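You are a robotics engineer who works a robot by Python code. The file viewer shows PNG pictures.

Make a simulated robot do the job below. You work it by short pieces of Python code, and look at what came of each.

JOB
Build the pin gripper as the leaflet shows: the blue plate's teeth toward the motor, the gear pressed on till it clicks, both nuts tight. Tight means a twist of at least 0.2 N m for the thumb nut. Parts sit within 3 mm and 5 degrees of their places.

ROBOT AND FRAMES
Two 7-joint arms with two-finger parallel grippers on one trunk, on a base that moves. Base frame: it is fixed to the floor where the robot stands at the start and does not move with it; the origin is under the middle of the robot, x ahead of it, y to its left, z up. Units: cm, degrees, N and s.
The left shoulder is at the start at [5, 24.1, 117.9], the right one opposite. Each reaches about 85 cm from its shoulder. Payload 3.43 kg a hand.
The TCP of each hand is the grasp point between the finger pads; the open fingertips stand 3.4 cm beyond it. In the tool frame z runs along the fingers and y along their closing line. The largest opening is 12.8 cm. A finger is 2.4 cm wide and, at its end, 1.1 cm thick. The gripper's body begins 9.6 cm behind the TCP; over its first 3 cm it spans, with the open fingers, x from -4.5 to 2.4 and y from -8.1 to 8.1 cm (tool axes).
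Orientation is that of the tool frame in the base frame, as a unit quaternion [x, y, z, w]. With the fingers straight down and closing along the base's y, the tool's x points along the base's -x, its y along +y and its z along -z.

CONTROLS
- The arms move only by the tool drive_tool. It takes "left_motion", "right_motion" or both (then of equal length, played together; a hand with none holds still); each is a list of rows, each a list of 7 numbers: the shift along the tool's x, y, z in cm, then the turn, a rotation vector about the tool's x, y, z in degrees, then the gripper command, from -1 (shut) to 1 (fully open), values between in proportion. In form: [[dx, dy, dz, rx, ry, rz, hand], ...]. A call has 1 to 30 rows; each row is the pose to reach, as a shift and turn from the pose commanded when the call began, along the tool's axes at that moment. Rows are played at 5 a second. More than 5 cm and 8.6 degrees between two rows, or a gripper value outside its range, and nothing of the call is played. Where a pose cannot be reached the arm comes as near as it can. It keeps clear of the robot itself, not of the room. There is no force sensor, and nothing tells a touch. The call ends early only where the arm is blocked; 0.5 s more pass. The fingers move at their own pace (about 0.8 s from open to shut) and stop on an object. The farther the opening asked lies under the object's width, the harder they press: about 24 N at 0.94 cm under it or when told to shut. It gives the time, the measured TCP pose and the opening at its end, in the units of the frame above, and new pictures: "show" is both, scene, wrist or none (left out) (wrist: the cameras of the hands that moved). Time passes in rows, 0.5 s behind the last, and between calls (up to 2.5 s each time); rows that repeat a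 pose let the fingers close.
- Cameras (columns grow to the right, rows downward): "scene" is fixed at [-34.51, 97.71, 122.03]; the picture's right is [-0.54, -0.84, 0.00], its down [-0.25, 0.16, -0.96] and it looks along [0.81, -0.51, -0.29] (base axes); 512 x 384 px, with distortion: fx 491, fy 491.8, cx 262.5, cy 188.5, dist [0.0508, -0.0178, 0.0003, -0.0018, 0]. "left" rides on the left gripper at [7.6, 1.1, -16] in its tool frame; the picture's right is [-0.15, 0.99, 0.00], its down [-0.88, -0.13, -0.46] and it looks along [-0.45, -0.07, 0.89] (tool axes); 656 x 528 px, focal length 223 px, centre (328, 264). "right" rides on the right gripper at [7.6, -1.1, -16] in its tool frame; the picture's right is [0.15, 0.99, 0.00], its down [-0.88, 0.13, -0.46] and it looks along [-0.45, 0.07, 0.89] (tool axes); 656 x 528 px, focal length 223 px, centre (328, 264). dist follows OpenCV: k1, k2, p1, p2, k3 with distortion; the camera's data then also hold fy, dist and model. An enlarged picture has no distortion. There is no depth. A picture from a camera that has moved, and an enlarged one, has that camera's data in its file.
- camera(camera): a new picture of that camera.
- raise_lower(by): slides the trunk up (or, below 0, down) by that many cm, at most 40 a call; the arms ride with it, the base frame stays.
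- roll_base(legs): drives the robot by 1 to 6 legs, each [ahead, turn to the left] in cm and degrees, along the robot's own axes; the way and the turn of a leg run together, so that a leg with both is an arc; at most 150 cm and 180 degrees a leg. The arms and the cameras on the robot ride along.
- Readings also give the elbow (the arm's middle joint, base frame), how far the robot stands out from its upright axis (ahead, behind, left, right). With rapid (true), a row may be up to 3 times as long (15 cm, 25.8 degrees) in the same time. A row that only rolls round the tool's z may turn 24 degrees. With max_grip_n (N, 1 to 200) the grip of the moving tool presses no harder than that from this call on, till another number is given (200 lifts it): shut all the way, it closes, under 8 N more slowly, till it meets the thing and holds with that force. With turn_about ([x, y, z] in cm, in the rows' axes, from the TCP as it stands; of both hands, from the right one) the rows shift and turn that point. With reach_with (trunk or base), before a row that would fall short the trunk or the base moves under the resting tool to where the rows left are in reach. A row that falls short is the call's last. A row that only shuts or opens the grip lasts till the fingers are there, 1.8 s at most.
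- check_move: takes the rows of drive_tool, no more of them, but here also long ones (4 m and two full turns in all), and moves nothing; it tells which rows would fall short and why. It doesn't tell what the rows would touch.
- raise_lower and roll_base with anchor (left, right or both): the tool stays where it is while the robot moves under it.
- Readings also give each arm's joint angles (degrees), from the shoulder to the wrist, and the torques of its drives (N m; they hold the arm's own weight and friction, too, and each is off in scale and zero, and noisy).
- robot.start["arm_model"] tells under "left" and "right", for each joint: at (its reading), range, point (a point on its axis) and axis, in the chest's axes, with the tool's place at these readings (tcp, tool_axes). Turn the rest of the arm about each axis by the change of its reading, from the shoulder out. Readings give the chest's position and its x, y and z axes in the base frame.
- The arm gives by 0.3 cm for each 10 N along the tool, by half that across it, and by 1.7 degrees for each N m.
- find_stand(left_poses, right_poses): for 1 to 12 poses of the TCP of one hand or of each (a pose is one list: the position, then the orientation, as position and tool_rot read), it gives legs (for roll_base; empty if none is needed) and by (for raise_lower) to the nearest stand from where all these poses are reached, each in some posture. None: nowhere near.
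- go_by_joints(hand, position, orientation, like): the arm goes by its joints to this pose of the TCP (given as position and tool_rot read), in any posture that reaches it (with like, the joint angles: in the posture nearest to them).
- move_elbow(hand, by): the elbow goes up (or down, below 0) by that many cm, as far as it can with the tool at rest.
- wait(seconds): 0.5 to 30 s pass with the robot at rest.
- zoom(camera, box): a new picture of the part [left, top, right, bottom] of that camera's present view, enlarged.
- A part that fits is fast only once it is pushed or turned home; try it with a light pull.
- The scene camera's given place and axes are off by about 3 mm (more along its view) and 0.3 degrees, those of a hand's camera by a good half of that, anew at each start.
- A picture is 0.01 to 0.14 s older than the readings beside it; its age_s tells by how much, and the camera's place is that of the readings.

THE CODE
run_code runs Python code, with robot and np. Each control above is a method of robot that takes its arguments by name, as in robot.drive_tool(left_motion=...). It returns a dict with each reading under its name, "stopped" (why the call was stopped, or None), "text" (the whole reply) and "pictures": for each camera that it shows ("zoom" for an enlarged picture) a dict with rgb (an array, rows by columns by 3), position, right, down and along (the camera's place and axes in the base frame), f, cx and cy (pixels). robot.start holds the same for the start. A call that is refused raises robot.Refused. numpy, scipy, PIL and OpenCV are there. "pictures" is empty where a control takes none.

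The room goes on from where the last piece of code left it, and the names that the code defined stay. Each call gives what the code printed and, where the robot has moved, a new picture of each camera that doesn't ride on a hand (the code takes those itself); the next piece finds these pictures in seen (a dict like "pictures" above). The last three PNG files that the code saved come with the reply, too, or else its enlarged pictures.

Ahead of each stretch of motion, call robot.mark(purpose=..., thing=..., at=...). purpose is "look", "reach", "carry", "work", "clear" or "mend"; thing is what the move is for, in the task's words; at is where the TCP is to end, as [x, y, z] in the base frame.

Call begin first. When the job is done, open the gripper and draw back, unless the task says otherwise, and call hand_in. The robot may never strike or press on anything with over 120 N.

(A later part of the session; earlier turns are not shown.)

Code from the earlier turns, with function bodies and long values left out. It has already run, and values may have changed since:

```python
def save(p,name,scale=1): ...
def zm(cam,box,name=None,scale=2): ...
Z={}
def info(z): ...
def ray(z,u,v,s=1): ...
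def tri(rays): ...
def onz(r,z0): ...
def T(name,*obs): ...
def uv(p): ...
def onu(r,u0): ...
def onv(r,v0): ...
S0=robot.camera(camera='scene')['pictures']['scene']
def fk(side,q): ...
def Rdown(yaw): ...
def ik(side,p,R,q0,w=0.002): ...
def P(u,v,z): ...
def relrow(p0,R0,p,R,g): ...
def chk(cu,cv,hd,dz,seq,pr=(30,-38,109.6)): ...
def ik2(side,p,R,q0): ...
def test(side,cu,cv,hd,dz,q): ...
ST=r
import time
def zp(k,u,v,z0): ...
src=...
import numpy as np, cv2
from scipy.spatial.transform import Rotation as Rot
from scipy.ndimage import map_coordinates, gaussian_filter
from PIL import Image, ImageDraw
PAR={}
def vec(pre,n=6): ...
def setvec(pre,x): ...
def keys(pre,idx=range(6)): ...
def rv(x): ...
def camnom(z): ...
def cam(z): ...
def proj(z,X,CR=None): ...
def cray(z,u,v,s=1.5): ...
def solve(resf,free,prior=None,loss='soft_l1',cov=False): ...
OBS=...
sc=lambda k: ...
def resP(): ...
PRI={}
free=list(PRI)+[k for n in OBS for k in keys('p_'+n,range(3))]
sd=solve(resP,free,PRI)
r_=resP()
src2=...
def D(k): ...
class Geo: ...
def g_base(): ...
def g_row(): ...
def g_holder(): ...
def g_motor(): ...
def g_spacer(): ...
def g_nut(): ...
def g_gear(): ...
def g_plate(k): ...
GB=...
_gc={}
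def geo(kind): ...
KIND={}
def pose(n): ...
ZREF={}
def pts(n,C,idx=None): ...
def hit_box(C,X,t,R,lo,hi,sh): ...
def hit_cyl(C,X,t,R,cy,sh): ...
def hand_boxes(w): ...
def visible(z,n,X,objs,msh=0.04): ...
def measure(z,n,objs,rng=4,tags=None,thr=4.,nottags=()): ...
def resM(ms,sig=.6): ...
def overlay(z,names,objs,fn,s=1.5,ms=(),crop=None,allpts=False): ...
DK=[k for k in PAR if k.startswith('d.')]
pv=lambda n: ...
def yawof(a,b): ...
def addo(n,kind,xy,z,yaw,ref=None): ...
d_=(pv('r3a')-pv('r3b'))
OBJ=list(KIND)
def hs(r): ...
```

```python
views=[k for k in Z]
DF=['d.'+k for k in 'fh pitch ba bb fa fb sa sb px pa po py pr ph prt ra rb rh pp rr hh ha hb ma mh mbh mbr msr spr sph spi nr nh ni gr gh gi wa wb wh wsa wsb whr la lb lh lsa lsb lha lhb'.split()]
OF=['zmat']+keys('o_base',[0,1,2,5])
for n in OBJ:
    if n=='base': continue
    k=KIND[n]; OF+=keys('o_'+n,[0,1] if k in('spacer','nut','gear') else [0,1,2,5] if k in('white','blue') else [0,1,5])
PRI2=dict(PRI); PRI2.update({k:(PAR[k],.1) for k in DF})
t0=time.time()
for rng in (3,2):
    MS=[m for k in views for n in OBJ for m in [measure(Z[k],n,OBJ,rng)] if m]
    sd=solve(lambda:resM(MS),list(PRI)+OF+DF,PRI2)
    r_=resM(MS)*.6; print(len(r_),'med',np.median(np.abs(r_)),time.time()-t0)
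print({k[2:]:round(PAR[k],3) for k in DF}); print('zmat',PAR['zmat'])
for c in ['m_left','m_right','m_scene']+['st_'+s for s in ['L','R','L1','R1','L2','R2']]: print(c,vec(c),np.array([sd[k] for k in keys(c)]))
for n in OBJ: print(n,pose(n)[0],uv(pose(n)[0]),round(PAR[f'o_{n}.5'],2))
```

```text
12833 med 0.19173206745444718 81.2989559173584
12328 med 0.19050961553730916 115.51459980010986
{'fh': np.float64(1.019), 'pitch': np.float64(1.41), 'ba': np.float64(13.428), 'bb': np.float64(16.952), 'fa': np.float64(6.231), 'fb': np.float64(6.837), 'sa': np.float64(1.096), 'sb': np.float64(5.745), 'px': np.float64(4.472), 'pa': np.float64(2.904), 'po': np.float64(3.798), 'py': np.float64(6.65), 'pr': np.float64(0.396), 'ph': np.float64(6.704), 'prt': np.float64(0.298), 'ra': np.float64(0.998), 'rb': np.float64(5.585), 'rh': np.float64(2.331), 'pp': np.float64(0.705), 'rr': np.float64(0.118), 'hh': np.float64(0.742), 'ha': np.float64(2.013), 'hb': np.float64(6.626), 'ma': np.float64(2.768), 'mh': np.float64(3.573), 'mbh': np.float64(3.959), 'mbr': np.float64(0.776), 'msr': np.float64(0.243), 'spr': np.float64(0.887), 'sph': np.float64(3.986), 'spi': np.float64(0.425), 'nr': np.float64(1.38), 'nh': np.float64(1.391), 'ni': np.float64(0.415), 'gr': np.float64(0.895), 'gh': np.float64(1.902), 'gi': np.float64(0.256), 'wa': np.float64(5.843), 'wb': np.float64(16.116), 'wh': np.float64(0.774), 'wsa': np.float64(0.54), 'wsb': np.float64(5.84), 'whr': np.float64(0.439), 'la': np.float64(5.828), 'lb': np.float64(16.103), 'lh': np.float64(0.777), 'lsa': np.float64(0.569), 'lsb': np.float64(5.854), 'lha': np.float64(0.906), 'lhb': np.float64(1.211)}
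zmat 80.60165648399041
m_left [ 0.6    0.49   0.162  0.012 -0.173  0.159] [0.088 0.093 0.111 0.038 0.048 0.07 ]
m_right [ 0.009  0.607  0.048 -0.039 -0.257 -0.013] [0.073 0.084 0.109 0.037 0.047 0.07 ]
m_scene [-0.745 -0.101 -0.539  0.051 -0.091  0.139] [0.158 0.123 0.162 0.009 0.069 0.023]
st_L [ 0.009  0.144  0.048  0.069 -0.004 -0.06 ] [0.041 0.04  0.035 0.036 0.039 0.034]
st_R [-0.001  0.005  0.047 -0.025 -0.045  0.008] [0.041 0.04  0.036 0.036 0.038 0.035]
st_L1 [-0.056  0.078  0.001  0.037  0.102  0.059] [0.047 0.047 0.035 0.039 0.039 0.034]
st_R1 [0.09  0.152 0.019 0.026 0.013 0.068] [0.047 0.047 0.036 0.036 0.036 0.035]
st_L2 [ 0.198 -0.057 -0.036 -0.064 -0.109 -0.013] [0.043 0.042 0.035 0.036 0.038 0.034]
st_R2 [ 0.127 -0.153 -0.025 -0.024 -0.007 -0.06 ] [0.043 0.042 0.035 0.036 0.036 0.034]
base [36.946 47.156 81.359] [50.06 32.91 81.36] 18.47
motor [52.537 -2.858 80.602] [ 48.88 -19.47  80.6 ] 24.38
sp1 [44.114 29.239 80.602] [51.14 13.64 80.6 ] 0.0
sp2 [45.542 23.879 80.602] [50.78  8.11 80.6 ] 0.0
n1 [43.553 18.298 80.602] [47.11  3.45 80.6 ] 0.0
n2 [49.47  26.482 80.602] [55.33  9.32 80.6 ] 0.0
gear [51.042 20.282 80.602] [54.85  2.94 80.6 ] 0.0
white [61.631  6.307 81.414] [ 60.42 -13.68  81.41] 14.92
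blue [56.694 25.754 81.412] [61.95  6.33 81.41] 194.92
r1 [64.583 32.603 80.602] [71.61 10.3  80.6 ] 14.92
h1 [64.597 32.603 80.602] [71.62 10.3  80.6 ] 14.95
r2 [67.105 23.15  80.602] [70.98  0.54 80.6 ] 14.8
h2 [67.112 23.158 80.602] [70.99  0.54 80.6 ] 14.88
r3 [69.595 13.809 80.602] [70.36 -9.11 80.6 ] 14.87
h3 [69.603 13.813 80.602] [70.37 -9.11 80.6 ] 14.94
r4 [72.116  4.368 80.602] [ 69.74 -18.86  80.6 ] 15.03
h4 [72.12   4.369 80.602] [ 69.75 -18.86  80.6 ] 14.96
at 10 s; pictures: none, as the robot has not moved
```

```python
src=src.replace("def solve(resf,free,prior=None,loss='soft_l1',cov=False):","def solve(resf,free,prior=None,loss='soft_l1',cov=False,w=1.):").replace("return np.r_[r,[","return np.r_[w*r,[")
src=src.replace("return np.c_[z['cx']+f*Y[:,0]/Y[:,2],z['cy']+f*Y[:,1]/Y[:,2]]","return np.c_[z['cx']+PAR.get('c0',0.)+f*Y[:,0]/Y[:,2],z['cy']+PAR.get('c1',0.)+f*Y[:,1]/Y[:,2]]")
_P=dict(PAR); exec(src); PAR.update(_P)
PRI3=dict(PRI2); PRI3['d.pitch']=(1.4,.001); PRI3['d.py']=(6.6,.002)
ex={'c0':(0,.5),'c1':(0,.5),'f_left':(0,.005),'f_right':(0,.005),'f_scene':(0,.005)}; PRI3.update(ex)
sd=solve(lambda:resM(MS),list(PRI)+OF+DF+list(ex),PRI3,w=.2)
r_=resM(MS)*.6; print(len(r_),'med',np.median(np.abs(r_)))
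print({k[2:]:round(float(PAR[k]),3) for k in DF}); print('zmat',PAR['zmat'],{k:round(float(PAR[k]),4) for k in ex})
for c in ['m_left','m_right','m_scene']+['st_'+s for s in ['L','R','L1','R1','L2','R2']]: print(c,vec(c),np.array([sd[k] for k in keys(c)]))
for n in OBJ: print(n,pose(n)[0],uv(pose(n)[0]),round(PAR[f'o_{n}.5'],2))
Z['L2_f1']=zm('left',[195,225,305,313]); Z['L2_f2']=zm('left',[370,205,480,293])
for k in('L2_f1','L2_f2'): Z[k].update(cam='left',st=None)
tL,RL,wL=hs(ST)[0]
def drawhand(z,t,R,w,fn,s=1.5):
    im=Image.fromarray(z['rgb']); im=im.resize((int(im.width*s),int(im.height*s)),Image.LANCZOS); d=ImageDraw.Draw(im)
    for sg in(-1,1):
        X=np.array([[1.2,sg*w/2,-3],[1.2,sg*w/2,3.4],[-1.2,sg*w/2,3.4],[-1.2,sg*w/2,-3]])@R.T+t
        d.line([tuple(a) for a in proj(z,X)*s-.5],fill=(0,255,0))
        X=np.array([[1.2,sg*w/2,3.4],[1.2,sg*(w/2+1.1),3.4],[1.2,sg*(w/2+1.1),0]])@R.T+t
        d.line([tuple(a) for a in proj(z,X)*s-.5],fill=(0,255,0))
    im.save(fn)
drawhand(Z['L2_f1'],tL,RL,wL,'a.png'); drawhand(Z['L2_f2'],tL,RL,wL,'b.png')
print(ST['left_position'],ST['left_tool_rot'])
```

```text
12328 med 0.19307226520268952
{'fh': 1.01, 'pitch': 1.4, 'ba': 13.34, 'bb': 16.832, 'fa': 6.186, 'fb': 6.789, 'sa': 1.089, 'sb': 5.705, 'px': 4.443, 'pa': 2.885, 'po': 3.768, 'py': 6.6, 'pr': 0.394, 'ph': 6.659, 'prt': 0.296, 'ra': 0.99, 'rb': 5.55, 'rh': 2.304, 'pp': 0.7, 'rr': 0.117, 'hh': 0.729, 'ha': 1.999, 'hb': 6.58, 'ma': 2.75, 'mh': 3.556, 'mbh': 3.934, 'mbr': 0.771, 'msr': 0.241, 'spr': 0.88, 'sph': 3.969, 'spi': 0.422, 'nr': 1.371, 'nh': 1.387, 'ni': 0.412, 'gr': 0.888, 'gh': 1.895, 'gi': 0.254, 'wa': 5.804, 'wb': 16.005, 'wh': 0.769, 'wsa': 0.537, 'wsb': 5.8, 'whr': 0.436, 'la': 5.79, 'lb': 15.985, 'lh': 0.773, 'lsa': 0.564, 'lsb': 5.804, 'lha': 0.901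, 'lhb': 1.208}
zmat 80.6546767474358 {'c0': 0.0378, 'c1': 0.0778, 'f_left': 0.0034, 'f_right': 0.002, 'f_scene': 0.0005}
m_left [ 0.054 -0.066  0.024 -0.019 -0.156  0.064] [0.09  0.102 0.126 0.072 0.07  0.077]
m_right [-0.12   0.037 -0.041 -0.067 -0.209 -0.095] [0.082 0.099 0.124 0.068 0.063 0.075]
m_scene [ 0.254 -0.056 -0.124  0.022 -0.189  0.096] [0.165 0.143 0.279 0.041 0.081 0.049]
st_L [ 0.015  0.067  0.029  0.066 -0.013 -0.056] [0.045 0.045 0.043 0.047 0.05  0.038]
st_R [ 0.026 -0.053  0.035 -0.029 -0.037  0.008] [0.047 0.044 0.045 0.044 0.048 0.04 ]
st_L1 [-0.079 -0.016 -0.016 -0.008  0.072  0.045] [0.05  0.05  0.045 0.052 0.052 0.04 ]
st_R1 [ 0.047  0.048  0.002  0.013 -0.023  0.037] [0.05  0.05  0.048 0.047 0.049 0.041]
st_L2 [ 0.042  0.006 -0.018 -0.021 -0.055 -0.003] [0.047 0.047 0.041 0.047 0.05  0.037]
st_R2 [-0.03  -0.038 -0.03  -0.032  0.028 -0.045] [0.048 0.046 0.042 0.045 0.048 0.038]
base [36.367 46.562 81.417] [49.32 32.53 81.42] 18.57
motor [51.936 -3.066 80.655] [ 48.25 -19.47  80.65] 24.41
sp1 [43.518 28.784 80.655] [50.43 13.4  80.65] 0.0
sp2 [44.947 23.464 80.655] [50.08  7.9  80.65] 0.0
n1 [42.982 17.918 80.655] [46.45  3.27 80.65] 0.0
n2 [48.845 26.057 80.655] [54.6   9.12 80.65] 0.0
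gear [50.416 19.903 80.655] [54.13  2.78 80.65] 0.0
white [60.958  6.049 81.456] [ 59.7  -13.71  81.46] 15.01
blue [56.024 25.348 81.456] [61.18  6.16 81.46] 195.03
r1 [63.847 32.161 80.655] [70.77 10.12 80.65] 15.0
h1 [63.862 32.159 80.655] [70.78 10.11 80.65] 15.08
r2 [66.366 22.783 80.655] [70.17  0.42 80.65] 14.89
h2 [66.377 22.786 80.655] [70.18  0.42 80.65] 14.96
r3 [68.855 13.512 80.655] [69.57 -9.16 80.65] 15.01
h3 [68.866 13.51  80.655] [69.58 -9.16 80.65] 15.02
r4 [71.374  4.141 80.655] [ 68.97 -18.84  80.65] 15.13
h4 [71.38   4.137 80.655] [ 68.97 -18.85  80.65] 15.05
[43.07, 41.66, 108.67] [-0.166, 0.986, 0.0, 0.0]
at 10 s; pictures: a.png, b.png
```

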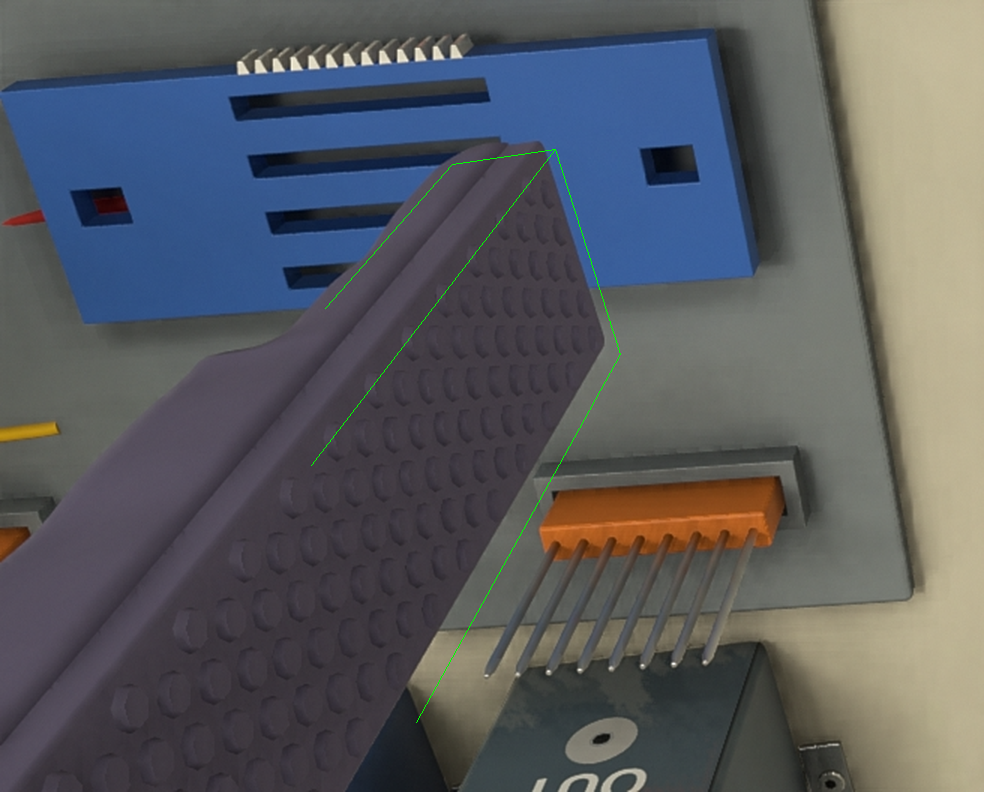

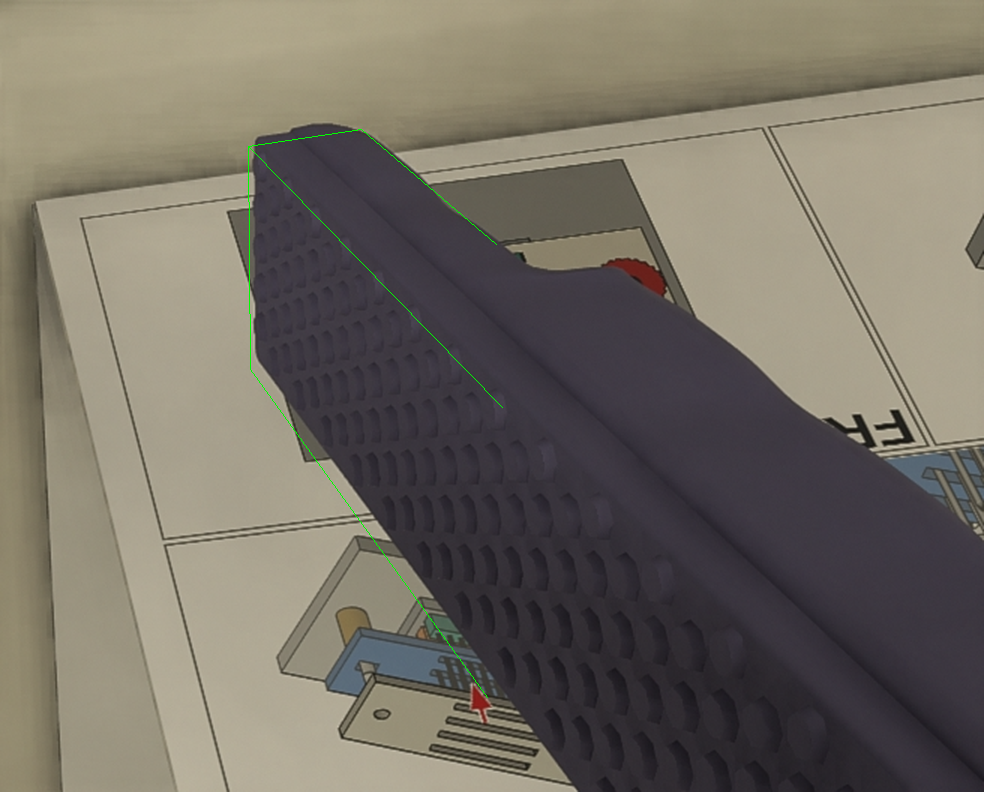

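```python
src3=r'''
from scipy.spatial.transform import Slerp
CMD={}; LAST={}
def rd(r,side='left'): return np.array(r[side+'_position']),Rot.from_quat(r[side+'_tool_rot']).as_matrix()
def gv(w): return float(np.clip(2*w/12.8-1,-1,1))
def sync(r,side='left'):
    p,R=rd(r,side); CMD[side]=dict(p=p,R=R,g=CMD.get(side,{}).get('g',1.))
def yaw_of(R): return np.degrees(np.arctan2(-R[1,0],-R[0,0]))
def plan(wps,side='left',v=3.2,w=7.5,acc=1.1,blend=3.,vend=None,hold=0):
    """wps: list of (p,R,g); corners rounded; returns list of (p,R,g) at 5 Hz"""
    c=CMD[side]; W=[(c['p'],c['R'],c['g'])]+[(np.array(p,float),R,g) for p,R,g in wps]
    n=len(W); seg=[max(np.linalg.norm(W[i+1][0]-W[i][0]),1e-3) for i in range(n-1)]
    sl=Slerp(np.arange(n),Rot.from_matrix([x[1] for x in W])); Pp=np.array([x[0] for x in W]); Gg=np.array([x[2] for x in W])
    t=np.linspace(0,n-1,400*(n-1)+1); X=np.stack([np.interp(t,np.arange(n),Pp[:,k]) for k in range(3)],1)
    for i in range(1,n-1):
        b=blend[i-1] if hasattr(blend,'__len__') else blend
        if b<=0: continue
        a0=min(b/seg[i-1],.5); a1=min(b/seg[i],.5); A=Pp[i]+a0*(Pp[i-1]-Pp[i]); B=Pp[i]+a1*(Pp[i+1]-Pp[i])
        m=(t>=i-a0)&(t<=i+a1); s=np.where(t[m]<i,.5*(t[m]-(i-a0))/a0,.5+.5*(t[m]-i)/a1)[:,None]
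        X[m]=(1-s)**2*A+2*s*(1-s)*Pp[i]+s*s*B
    Rs=sl(t); dp=np.linalg.norm(np.diff(X,axis=0),axis=1); dr=np.degrees((Rs[1:]*Rs[:-1].inv()).magnitude())
    vv=np.array([v[min(int(x),n-2)] for x in t[:-1]]) if hasattr(v,'__len__') else np.full(len(dp),v)
    vmax=vv.max(); ds=np.maximum(np.maximum(dp,dr*vmax/w),1e-9); S=np.r_[0,np.cumsum(ds)]
    lim=np.r_[np.minimum(vmax,vv*ds/np.maximum(dp,1e-12)),0]; lim[0]=0; sp=lim.copy()
    for i in range(1,len(sp)): sp[i]=min(sp[i],np.sqrt(sp[i-1]**2+2*acc*ds[i-1]))
    for i in range(len(sp)-2,-1,-1): sp[i]=min(sp[i],np.sqrt(sp[i+1]**2+2*acc*ds[i]))
    tt=np.r_[0,np.cumsum(ds/np.maximum((sp[1:]+sp[:-1])/2,1e-9))]
    N=max(1,int(np.ceil(tt[-1]))); tq=np.interp(np.arange(1,N+1)*tt[-1]/N,tt,t); tq[-1]=n-1
    out=[(np.array([np.interp(x,t,X[:,k]) for k in range(3)]),sl(x).as_matrix(),float(np.interp(x,np.arange(n),Gg))) for x in tq]
    return out+[out[-1]]*hold
def rows_of(path,side='left'):
    c=CMD[side]; return [[float(a) for a in relrow(c['p'],c['R'],p,R,g)] for p,R,g in path]
def play(path,side='left',quiet=False,**kw):
    global ST
    k=int(np.ceil(len(path)/30)); n=int(np.ceil(len(path)/k))
    for i in range(0,len(path),n):
        part=path[i:i+n]
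        r=robot.drive_tool(**{side+'_motion':rows_of(part,side)},**kw); ST=r
        CMD[side]=dict(p=part[-1][0].copy(),R=part[-1][1].copy(),g=part[-1][2])
        if r['stopped'] or 'short' in r['text']:
            print('!!',r['text']); sync(r,side); return r
    if not quiet: rep(r,side)
    return r
def rep(r,side='left'):
    p,R=rd(r,side); c=CMD[side]
    print(f"t={r['time']} uv={uv(p)} yaw={yaw_of(R):.2f} err={uv(p-c['p'])} rot={np.round(np.degrees(Rot.from_matrix(R@c['R'].T).as_rotvec()),2)} w={r[side+'_gripper_width']}\n  q={r[side+'_joint angles']} tq={r[side+'_joint torques']} elbow={uv(np.array(r[side+'_elbow']))} chest={r['chest position'][2]}")
def check(path,side='left'):
    k=int(np.ceil(len(path)/30)); r=robot.check_move(**{side+'_motion':rows_of(path[::-1][::k][::-1],side)}); print(len(path),'rows;',r['text'])
'''
open('/workdir/mot.py','w').write(src3); exec(src3)
sync(ST,'left'); sync(ST,'right')
CH=np.array(ST['chest position']); RCH=np.array(ST['chest axes']).T
pm=pose('motor')[0]
q0=np.array(ST['left_joint angles']); 
hov=np.array([pm[0],pm[1],99.])
q1,e=ik2('left',RCH.T@(hov-CH),RCH.T@Rdown(24.4),np.array([86,9,-102,105,82,-79,107.])); print(q1,e)
for s in np.linspace(0,1,9):
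    p,R,pp=fk('left',q0+s*(q1-q0)); print(uv(RCH@p+CH),np.round(RCH@R[:,2],2),uv(RCH@pp[3]+CH))
pr=CH+RCH@np.array([40,-29,0]); pr[2]=109.5
pathR=plan([(pr,CMD['right']['R'],1)],'right',v=4.5); check(pathR,'right')
print(ik2('right',RCH.T@(pr-CH),RCH.T@CMD['right']['R'],np.array(ST['right_joint angles'])))
```

```text
[108.674   6.915 -98.641 104.853 106.567 -79.478 100.401] 4.910199370358689e-06
[ 54.05  25.66 108.73] [ 0.  0. -1.] [ 25.67  35.62 131.01]
[ 52.24  28.18 105.29] [ 0.12 -0.17 -0.98] [ 21.46  38.38 124.95]
[ 52.69  25.12 100.95] [ 0.22 -0.36 -0.91] [ 21.12  39.22 117.65]
[54.91 17.29 98.33] [ 0.25 -0.53 -0.81] [ 24.73  38.07 111.3 ]
[56.76  6.54 98.58] [ 0.19 -0.66 -0.73] [ 31.24  35.03 107.78]
[ 56.19  -4.66 100.63] [ 0.06 -0.69 -0.72] [ 38.77  30.33 108.17]
[ 53.03 -13.8  102.14] [-0.06 -0.59 -0.81] [ 45.23  24.34 112.44]
[ 49.36 -19.   101.4 ] [-0.09 -0.35 -0.93] [ 48.85  17.47 119.48]
[ 48.24 -19.47  99.  ] [-0.  0. -1.] [ 48.7   10.19 127.52]
11 rows; every row is in reach
(array([ 130.386,   59.323, -110.916,  109.498,  113.472,  -97.03 ,   47.904]), np.float64(1.6712304482591177e-05))
at 10 s; pictures: scene
```

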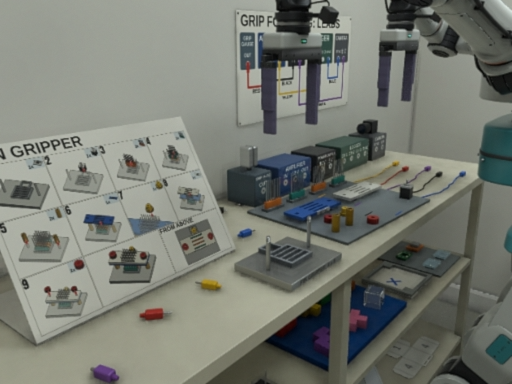

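```python
robot.mark(purpose='clear',thing='right hand, to make room over the motor',at=[float(a) for a in pr])
play(pathR,'right')
hov=np.array([pm[0],pm[1],97.])
robot.mark(purpose='reach',thing='motor',at=[float(pm[0]),float(pm[1]),85.6])
q1,e=ik2('left',RCH.T@(hov-CH),RCH.T@Rdown(24.4),np.array([86,9,-102,105,82,-79,107.])); print(q1)
ST=robot.go_by_joints(hand='left',position=[float(a) for a in hov],orientation=[float(a) for a in Rot.from_matrix(Rdown(24.4)).as_quat()],like=[float(a) for a in q1])
print(ST['text'])
CMD['left']=dict(p=hov.copy(),R=Rdown(24.4),g=1.); rep(ST)
```

```text
t=12.6 uv=[ 54.44 -44.88 109.54] yaw=19.00 err=[-0.17 -0.22  0.04] rot=[0.11 0.02 0.  ] w=12.79
  q=[105.5, 61.1, -80.1, 109.8, 105.8, -109.1, 52.0] tq=[12.6, -1.89, 5.27, -1.13, 0.01, -0.15, -0.01] elbow=[ 35.66 -66.14 123.01] chest=117.92
[105.65    6.749 -99.391 105.315 103.254 -78.899 101.399]
time: 17.2
left_position: [51.95, -2.98, 97.11]
left_tool_rot: [-0.213, 0.977, -0.001, 0.001]
left_gripper_width: 12.8
left_joint angles: [103.6, 7.1, -97.4, 105.5, 101.5, -81.0, 102.1]
left_joint torques: [18.5, 0.46, 6.12, 0.78, 0.02, 0.05, 0.03]
left_elbow: [43.53, 25.41, 124.89]
right_position: [65.84, -25.01, 109.57]
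right_tool_rot: [-0.165, 0.986, 0.001, 0.0]
right_gripper_width: 12.79
right_joint angles: [105.9, 60.9, -80.3, 109.6, 106.0, -109.3, 52.1]
right_joint torques: [12.39, -0.68, 5.2, -0.74, 0.09, -0.13, 0.0]
right_elbow: [55.3, -51.32, 122.72]
trunk travel left (down, up): [-35.0, 5.1]
robot x, y, heading: [18.84, -9.81, 19.0]
stands out: [44.6, 28.0, 31.5, 56.8]
chest position: [18.72, -10.32, 117.83]
chest axes: [[0.9454, 0.3259, -0.0001], [-0.3259, 0.9454, -0.0002], [0.0001, 0.0002, 1.0]]
t=17.2 uv=[ 48.29 -19.39  97.11] yaw=24.60 err=[0.04 0.08 0.11] rot=[-0.09 -0.14  0.2 ] w=12.8
  q=[103.6, 7.1, -97.4, 105.5, 101.5, -81.0, 102.1] tq=[18.5, 0.46, 6.12, 0.78, 0.02, 0.05, 0.03] elbow=[ 49.36  10.2  124.89] chest=117.83
at 17 s; pictures: scene
```

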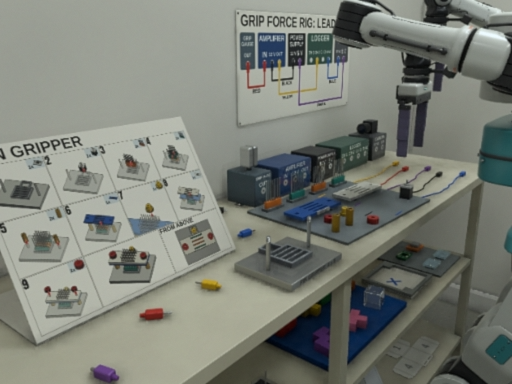

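```python
src4=r'''
MNT=[]
def addmount(r,z):
    t,R=rd(r); C,Rc=camnom(z); MNT.append((R.T@(C-t),R.T@Rc))
def mount():
    u,_,vt=np.linalg.svd(sum(m[1] for m in MNT)); return np.mean([m[0] for m in MNT],0),u@vt
NS=[0]; VIEW={}
def toolpose(z):
    C,R=camnom(z); s=vec('st_'+z['st']); C=C+s[:3]; R=rv(s[3:])@R; mp,mr=mount(); Rt=R@mr.T
    return C-Rt@mp,Rt
def station():
    NS[0]+=1; st=f'A{NS[0]}'
    z=robot.camera(camera='left')['pictures']['left']; z.update(cam='left',st=st); addmount(ST,z); setvec('st_'+st,np.zeros(6))
    z['w']=ST['left_gripper_width']; z['cmd']=dict(CMD['left']); z['read']=ST; VIEW[st]=[z]; sethands(st); return st
def sethands(st):
    z0=VIEW[st][0]; t,R=toolpose(z0)
    for z in VIEW[st]: z['hands']=[(t+R@FO,R,z0['w'])]
def shot(st,camname,X,zoom=6):
    X=np.atleast_2d(X)
    if camname=='left': p=proj(VIEW[st][0],X); W,H=656,528
    else:
        Y=(X-np.array(S0['position']))@np.c_[S0['right'],S0['down'],S0['along']]; x=Y[:,:2]/Y[:,2:]; r2=(x**2).sum(1)[:,None]
        p=x*(1+.0508*r2-.0178*r2*r2)*491+[262.5,188.5]; W,H=512,384
    c=(p.min(0)+p.max(0))/2; e=(p.max(0)-p.min(0))*1.08
    zoom=min(zoom,W/max(e[0],1),H/max(e[1],1)); zoom=max(zoom,1.); w,h=W/zoom,H/zoom
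    l=int(np.clip(c[0]-w/2,0,W-w)); t=int(np.clip(c[1]-h/2,0,H-h))
    z=robot.zoom(camera=camname,box=[l,t,min(W,l+int(w)),min(H,t+int(h))])['pictures']['zoom']
    z.update(cam=camname,st=st if camname=='left' else None); z['hands']=VIEW[st][0]['hands']; VIEW[st].append(z); return z
def corners(n):
    g=geo(KIND[n]); t,R=pose(n); return g.P@R.T+t
def fit(zs,names,free,prior,rngs=(6,3,2),sig=.6,w=.3,nottags=(),verbose=True,tags=None,st=None):
    for rng in rngs:
        if st: sethands(st)
        ms=[m for z in zs for n in names for m in [measure(z,n,OBJ,rng,nottags=nottags,tags=tags.get(n) if tags else None)] if m]
        sd=solve(lambda:resM(ms,sig if rng<5 else 2*sig),free,prior,w=w)
    if verbose:
        for m in ms:
            r=resM([m],1.); print(f"   {m['z']['cam']:5s} {m['n']:6s} n={len(r):3d} med={np.median(np.abs(r)):.2f} in={np.mean(np.abs(r)<1):.2f}")
    return ms,sd
def stprior(st,a=.07,b=.08): return {f'st_{st}.{i}':(0,a if i<3 else b) for i in range(6)}
def oprior(n,s): return {f'o_{n}.{i}':(PAR[f'o_{n}.{i}'],s[i]) for i in range(6) if s[i]>0}
def where(st):
    z=VIEW[st][0]; t,R=toolpose(z); c=z['cmd']
    print(st,'st',vec('st_'+st),'true tool',uv(t),'yaw %.2f'%yaw_of(R),'true-cmd',uv(t-c['p']),np.round(np.degrees(Rot.from_matrix(R@c['R'].T).as_rotvec()),2))
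    return t,R
'''
open('/workdir/look.py','w').write(src4); exec(src4)
FO=np.array([.08,-.04,0])
addmount(robot.start,Z['L_base'])
st=station()
za=shot(st,'left',corners('motor')); zb=shot(st,'left',corners('white')); zc=shot(st,'left',np.vstack([corners(n) for n in('n1','gear','sp2')]))
ms,sd=fit([za,zb,zc],['motor','white','n1','gear','sp2'],keys('st_'+st),stprior(st),st=st)
where(st); print(mount())
overlay(za,['motor'],OBJ,'a.png',ms=ms); overlay(VIEW[st][0],OBJ,OBJ,'b.png')
```

```text
left  motor  n= 97 med=0.74 in=0.70
   left  white  n=221 med=0.29 in=1.00
   left  n1     n=101 med=1.23 in=0.44
   left  gear   n= 58 med=0.35 in=0.95
   left  sp2    n= 77 med=0.45 in=0.90
A1 st [ 0.05  -0.027  0.046  0.034  0.012 -0.05 ] true tool [ 48.26 -19.38  97.1 ] yaw 24.56 true-cmd [0.02 0.09 0.1 ] [-0.09 -0.04  0.16]
(array([  7.599,   1.064, -15.63 ]), array([[-0.147, -0.88 , -0.451],
       [ 0.989, -0.13 , -0.067],
       [ 0.   , -0.456,  0.89 ]]))
at 17 s; pictures: a.png, b.png
```

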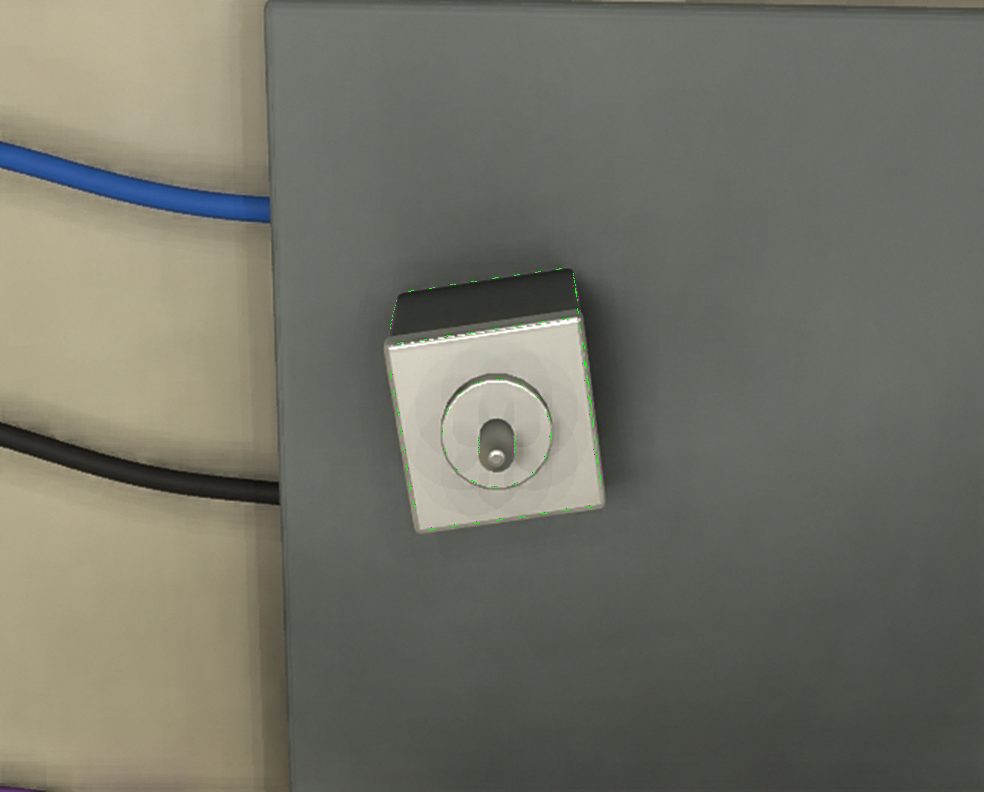

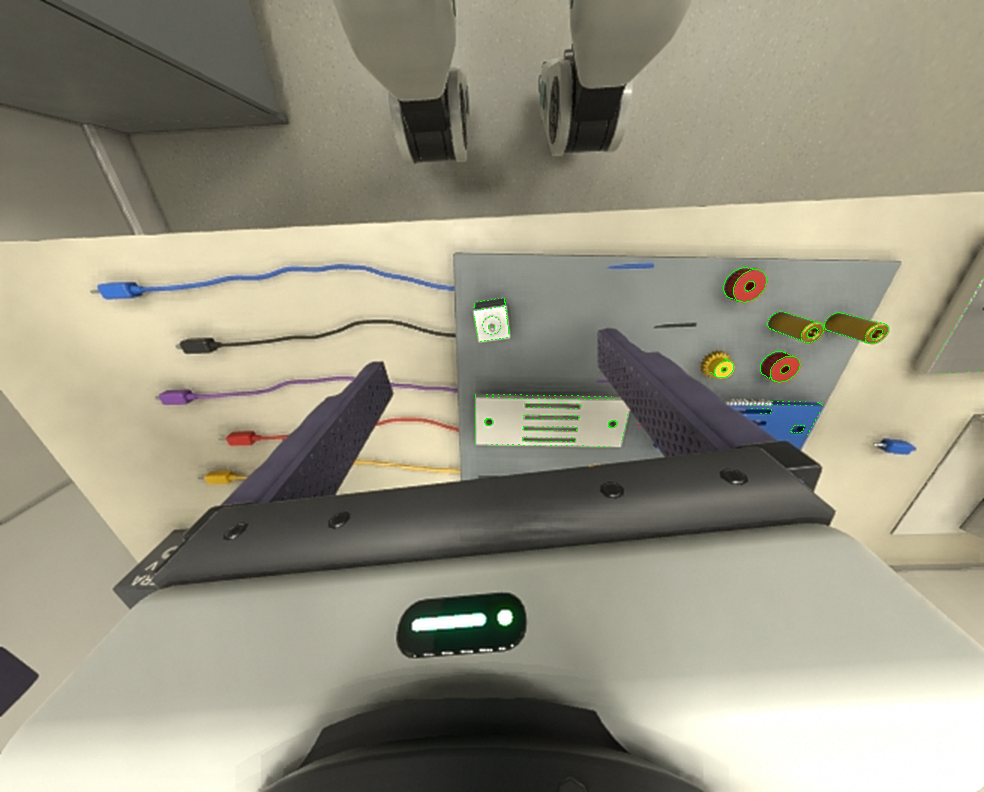

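```python
def grasp_pose(n,off,yawadd=0,yaw=None):
    t,R=pose(n); y=(PAR[f'o_{n}.5'] if yaw is None else yaw)+yawadd; Rt=Rdown(y)
    return t+R@np.array(off,float)-Rt@FO, Rt
pg,Rg=grasp_pose('motor',[0,0,1.5+3.4])
path=plan([(pg+[0,0,4],Rg,gv(5)),(pg,Rg,gv(4.6))],v=[2.5,1.5],acc=.7,hold=1)
path+=[(pg,Rg,-1.)]
check(path)
r=play(path)
st=station()
za=shot(st,'left',corners('motor')); zb=shot(st,'left',corners('white')); zc=shot(st,'scene',corners('motor'))
ms,sd=fit([zb,VIEW[st][0]],['white','n1','gear','sp2'],keys('st_'+st),stprior(st),st=st)
where(st)
overlay(za,['motor'],OBJ,'a.png'); overlay(zc,OBJ,OBJ,'b.png',2)
```

```text
11 rows; every row is in reach
t=20.3 uv=[ 48.33 -19.3   85.62] yaw=24.60 err=[0.01 0.12 0.07] rot=[0.09 0.14 0.18] w=2.72
  q=[93.3, 4.2, -109.1, 102.9, 89.2, -71.1, 103.8] tq=[18.31, -0.65, 6.03, 1.38, 0.1, 0.1, -0.02] elbow=[ 50.3    8.83 119.06] chest=117.87
   left  white  n= 12 med=0.15 in=0.83
   left  white  n= 13 med=0.11 in=1.00
   left  n1     n=107 med=0.27 in=0.99
   left  gear   n= 30 med=0.19 in=1.00
   left  sp2    n= 42 med=0.08 in=0.98
A2 st [ 0.045  0.018 -0.041 -0.001 -0.014 -0.026] true tool [ 48.36 -19.34  85.66] yaw 24.50 true-cmd [0.03 0.08 0.1 ] [0.12 0.19 0.08]
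at 20 s; pictures: scene, a.png, b.png
```

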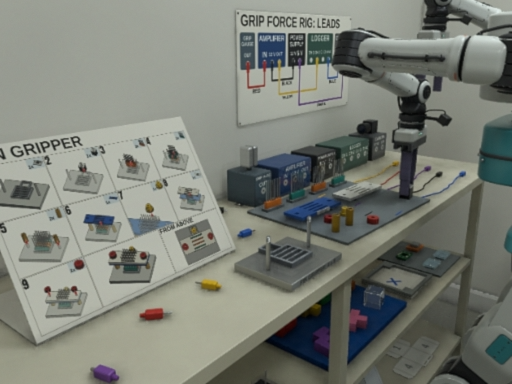

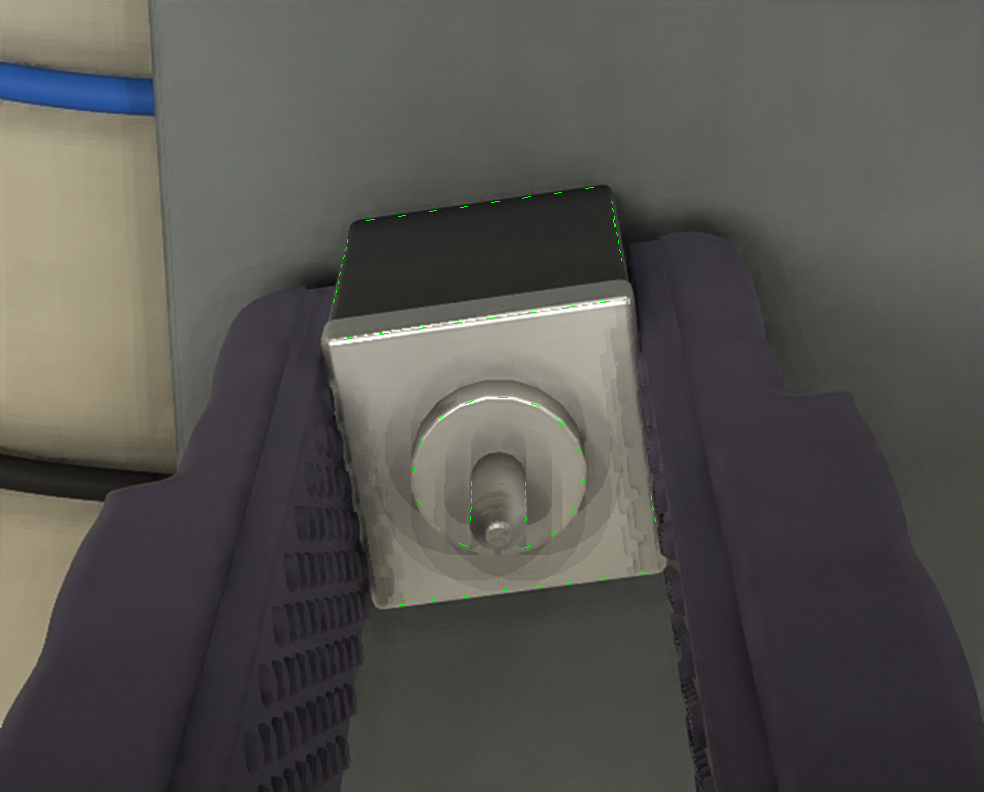

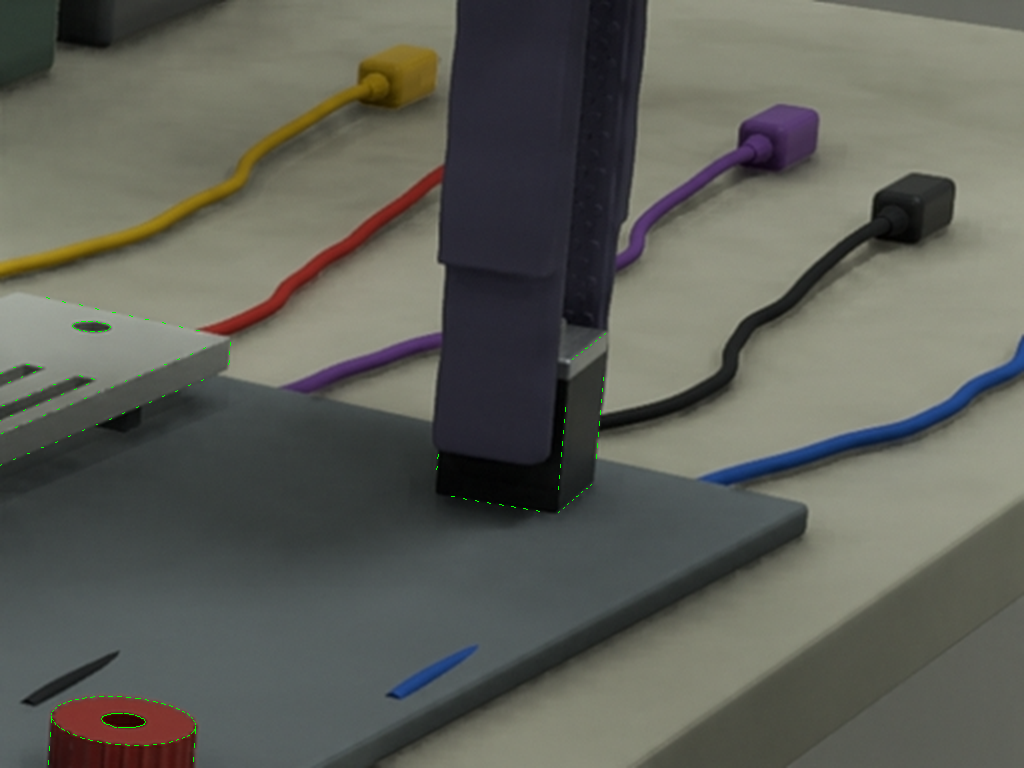

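```python
def setpose(n,t,R):
    ZREF.pop(n,None); yaw=np.degrees(np.arctan2(R[1,0]-R[0,1],R[0,0]+R[1,1])); r=np.degrees(Rot.from_matrix(rv([0,0,-yaw])@R).as_rotvec())
    setvec('o_'+n,[*t,r[0],r[1],yaw+r[2]])
def inhand(n,st):
    t,R=toolpose(VIEW[st][0]); to,Ro=pose(n); HELD[n]=(R.T@(to-t),R.T@Ro)
    print('in hand',n,HELD[n][0],np.round(np.degrees(Rot.from_matrix(HELD[n][1]@np.diag([-1.,1,-1])).as_rotvec()),2))
def predict(n,st):
    t,R=toolpose(VIEW[st][0]); setpose(n,t+R@HELD[n][0],R@HELD[n][1])
def tool_for(n,to,Ro):
    R=Ro@HELD[n][1].T; return to-R@HELD[n][0],R
def inbase(x,yaw=0):
    t,R=pose('base'); return t+R@np.array(x,float),R@rv([0,0,yaw])
def relbase(n,yaw=0):
    t,R=pose('base'); to,Ro=pose(n); a=R.T@(to-t); b=np.degrees(Rot.from_matrix(R.T@Ro@rv([0,0,-yaw])).as_rotvec()); print(n,'in base frame',np.round(a,3),'rot',np.round(b,2)); return a,b
HELD={}
setpose('motor',*pose('motor'))
ms,sd=fit([za,zc],['motor'],keys('o_motor'),oprior('motor',[.1,.1,.03,.2,.2,.5]),rngs=(4,2))
print(uv(pose('motor')[0]),vec('o_motor')); inhand('motor',st)
pt,Rt=tool_for('motor',*inbase([D('px'),0,1.5]))
Rt=Rdown(yaw_of(Rt)); pt=inbase([D('px'),0,1.5])[0]-Rt@HELD['motor'][0]
c=CMD['left']['p']
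path=plan([([c[0],c[1],94.8],CMD['left']['R'],-1),([pt[0],pt[1],94.8],Rt,-1),(pt,Rt,-1)],v=[3,4.2,2],acc=.9,blend=[5,3.5],hold=1)
check(path)
for p,R,g in path: print(uv(p),end=' ')
```

```text
left  motor  n= 68 med=0.54 in=0.68
   scene motor  n= 42 med=0.42 in=0.95
[ 48.24 -19.47  80.68] [51.934 -3.067 80.677  0.016  0.058 24.403]
in hand motor [ 0.114 -0.135  4.98 ] [ 0.17 -0.06  0.1 ]
23 rows; every row is in reach
[ 48.32 -19.42  85.99] [ 48.32 -19.42  87.29] [ 48.32 -19.42  89.47] [ 48.36 -19.07  92.31] [ 48.58 -16.99  94.38] [ 48.98 -13.29  94.8 ] [49.41 -9.18 94.8 ] [49.85 -5.08 94.8 ] [50.29 -0.97 94.8 ] [50.73  3.13 94.8 ] [51.16  7.23 94.8 ] [51.6  11.34 94.8 ] [52.04 15.44 94.8 ] [52.48 19.55 94.8 ] [52.91 23.65 94.8 ] [53.32 27.48 94.8 ] [53.64 30.45 94.66] [53.82 32.17 93.45] [53.88 32.66 91.57] [53.88 32.66 89.64] [53.88 32.66 88.33] [53.88 32.66 87.9 ] [53.88 32.66 87.9 ]
at 20 s; pictures: scene
```

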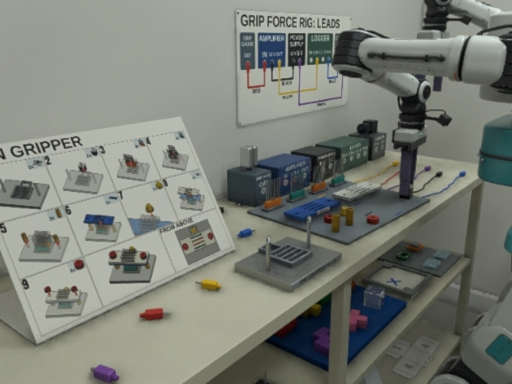

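```python
robot.mark(purpose='carry',thing='motor',at=[float(a) for a in pt-[0,0,1.5]])
r=play(path)
def look_held(n,extra=(),show=True,yaw=0,pri=(.15,.15,.15,.4,.4,.6),focus=None,nottags=(),zl=6):
    global st,ZL,ZS,ZW,ms
    st=station(); predict(n,st)
    X=corners(n) if focus is None else focus
    ZL=shot(st,'left',X,zl); ZW=shot(st,'left',corners('base')); ZS=shot(st,'scene',np.vstack([X,inbase([0,0,1])[0]]))
    ms,sd=fit([ZL,ZW],['base']+list(extra),keys('st_'+st),stprior(st),st=st,verbose=show,nottags=('posttop','plate')+tuple(nottags))
    where(st); predict(n,st)
    ms2,sd=fit([ZL,ZS],[n],keys('o_'+n),oprior(n,pri),rngs=(5,3,2),verbose=show,nottags=nottags); ms+=ms2
    print('sd',np.array([sd[k] for k in keys('o_'+n)]))
    a,b=relbase(n,yaw); inhand(n,st)
    if show:
        overlay(ZL,['base',n]+list(extra),OBJ,'a.png',ms=ms); overlay(ZS,['base',n]+list(extra),OBJ,'b.png',2,ms=ms)
    return a,b
FO=np.array([.08,-.12,0])
a,b=look_held('motor')
```

```text
t=25.0 uv=[53.92 32.74 87.75] yaw=18.53 err=[ 0.04  0.08 -0.15] rot=[ 0.09  0.13 -0.13] w=2.72
  q=[95.5, 82.1, -108.0, 98.7, 88.7, -77.4, 16.2] tq=[11.78, -0.77, 6.66, 1.0, 0.03, 0.17, -0.09] elbow=[ 25.27  38.55 118.  ] chest=117.96
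   left  base   n= 53 med=0.57 in=0.94
   left  base   n=172 med=0.18 in=1.00
A3 st [ 0.053  0.003 -0.062 -0.003 -0.01   0.002] true tool [54.04 32.66 87.88] yaw 18.63 true-cmd [ 0.16 -0.   -0.01] [ 0.16 -0.02 -0.03]
   left  motor  n= 57 med=0.58 in=0.74
   scene motor  n= 39 med=0.57 in=0.82
sd [0.016 0.015 0.024 0.235 0.207 0.434]
motor in base frame [4.593 0.009 1.596] rot [ 0.08 -0.31  0.04]
in hand motor [ 0.129 -0.138  4.87 ] [ 0.07 -0.24  0.02]
at 25 s; pictures: scene, a.png, b.png
```

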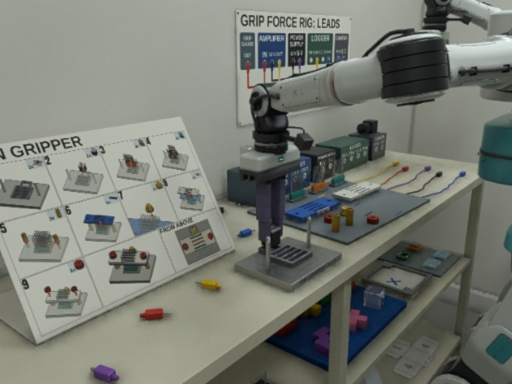

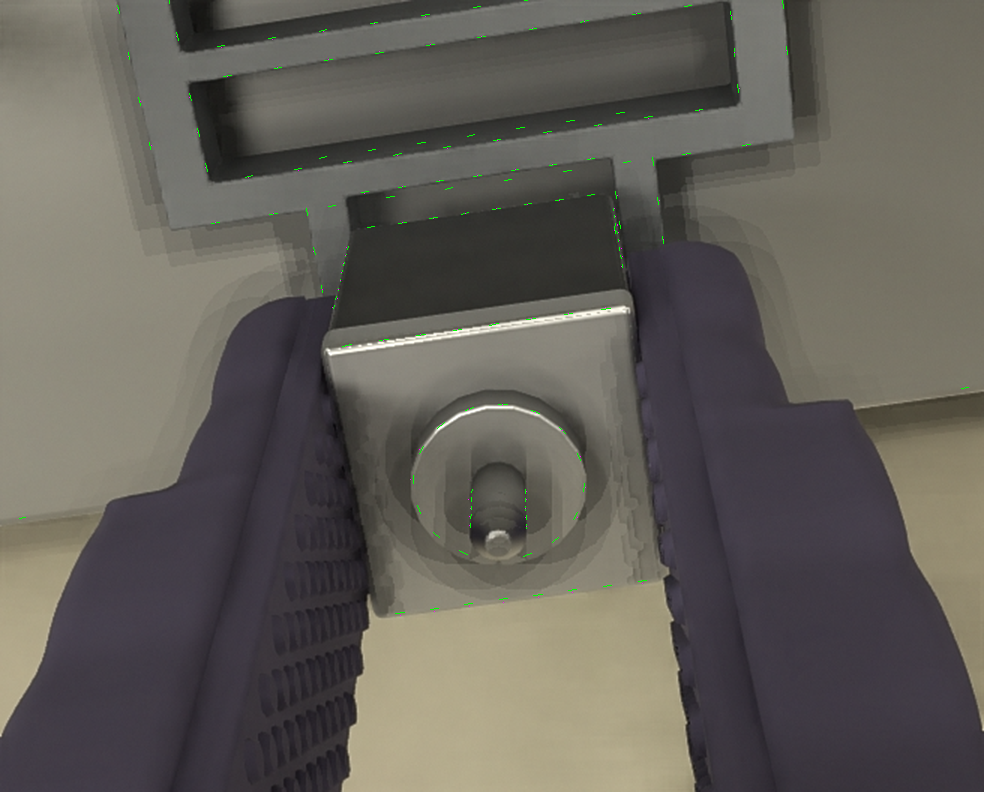

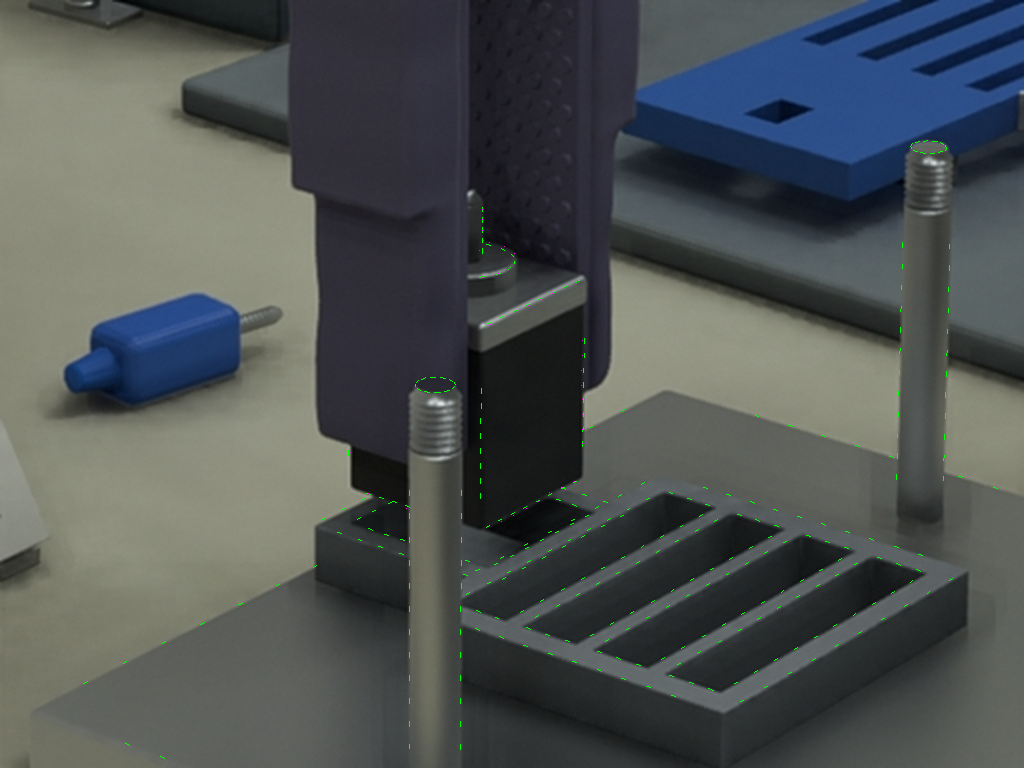

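```python
def corr(n,x,yaw=0,tilt=False,rot=True):
    """commanded pose that brings held part n to base-frame place x"""
    to,Ro=pose(n); tt,Rt=inbase(x,yaw); c=CMD['left']
    dr=Rot.from_matrix(Rt@Ro.T).as_rotvec()
    if not tilt: dr[:2]=0
    if not rot: dr[:]=0
    dR=Rot.from_rotvec(dr).as_matrix()
    return tt+dR@(c['p']-to),dR@c['R']
p1,R1_=corr('motor',[D('px'),0,1.2],rot=False)
r=play([(p1+[0,0,.15],R1_,-1),(p1,R1_,-1)])
a,b=look_held('motor')
```

```text
t=25.9 uv=[53.71 32.62 87.36] yaw=18.64 err=[-0.02 -0.03 -0.14] rot=[ 0.09  0.13 -0.02] w=2.72
  q=[95.0, 82.4, -108.2, 98.8, 88.5, -76.8, 16.1] tq=[11.74, -1.82, 6.69, 1.51, 0.01, 0.14, 0.02] elbow=[ 25.32  38.8  117.5 ] chest=117.96
   left  base   n= 49 med=0.48 in=0.92
   left  base   n=162 med=0.16 in=0.99
A4 st [ 0.065 -0.009 -0.029 -0.002 -0.028 -0.024] true tool [53.82 32.77 87.46] yaw 18.68 true-cmd [ 0.09  0.12 -0.04] [ 0.05 -0.01  0.02]
   left  motor  n= 55 med=0.30 in=0.84
   scene motor  n= 40 med=0.39 in=0.80
sd [0.015 0.014 0.022 0.225 0.202 0.393]
motor in base frame [4.385 0.139 1.217] rot [-0.17 -0.36  0.32]
in hand motor [ 0.117 -0.109  4.83 ] [ 0.21 -0.33 -0.2 ]
at 26 s; pictures: scene, a.png, b.png
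```

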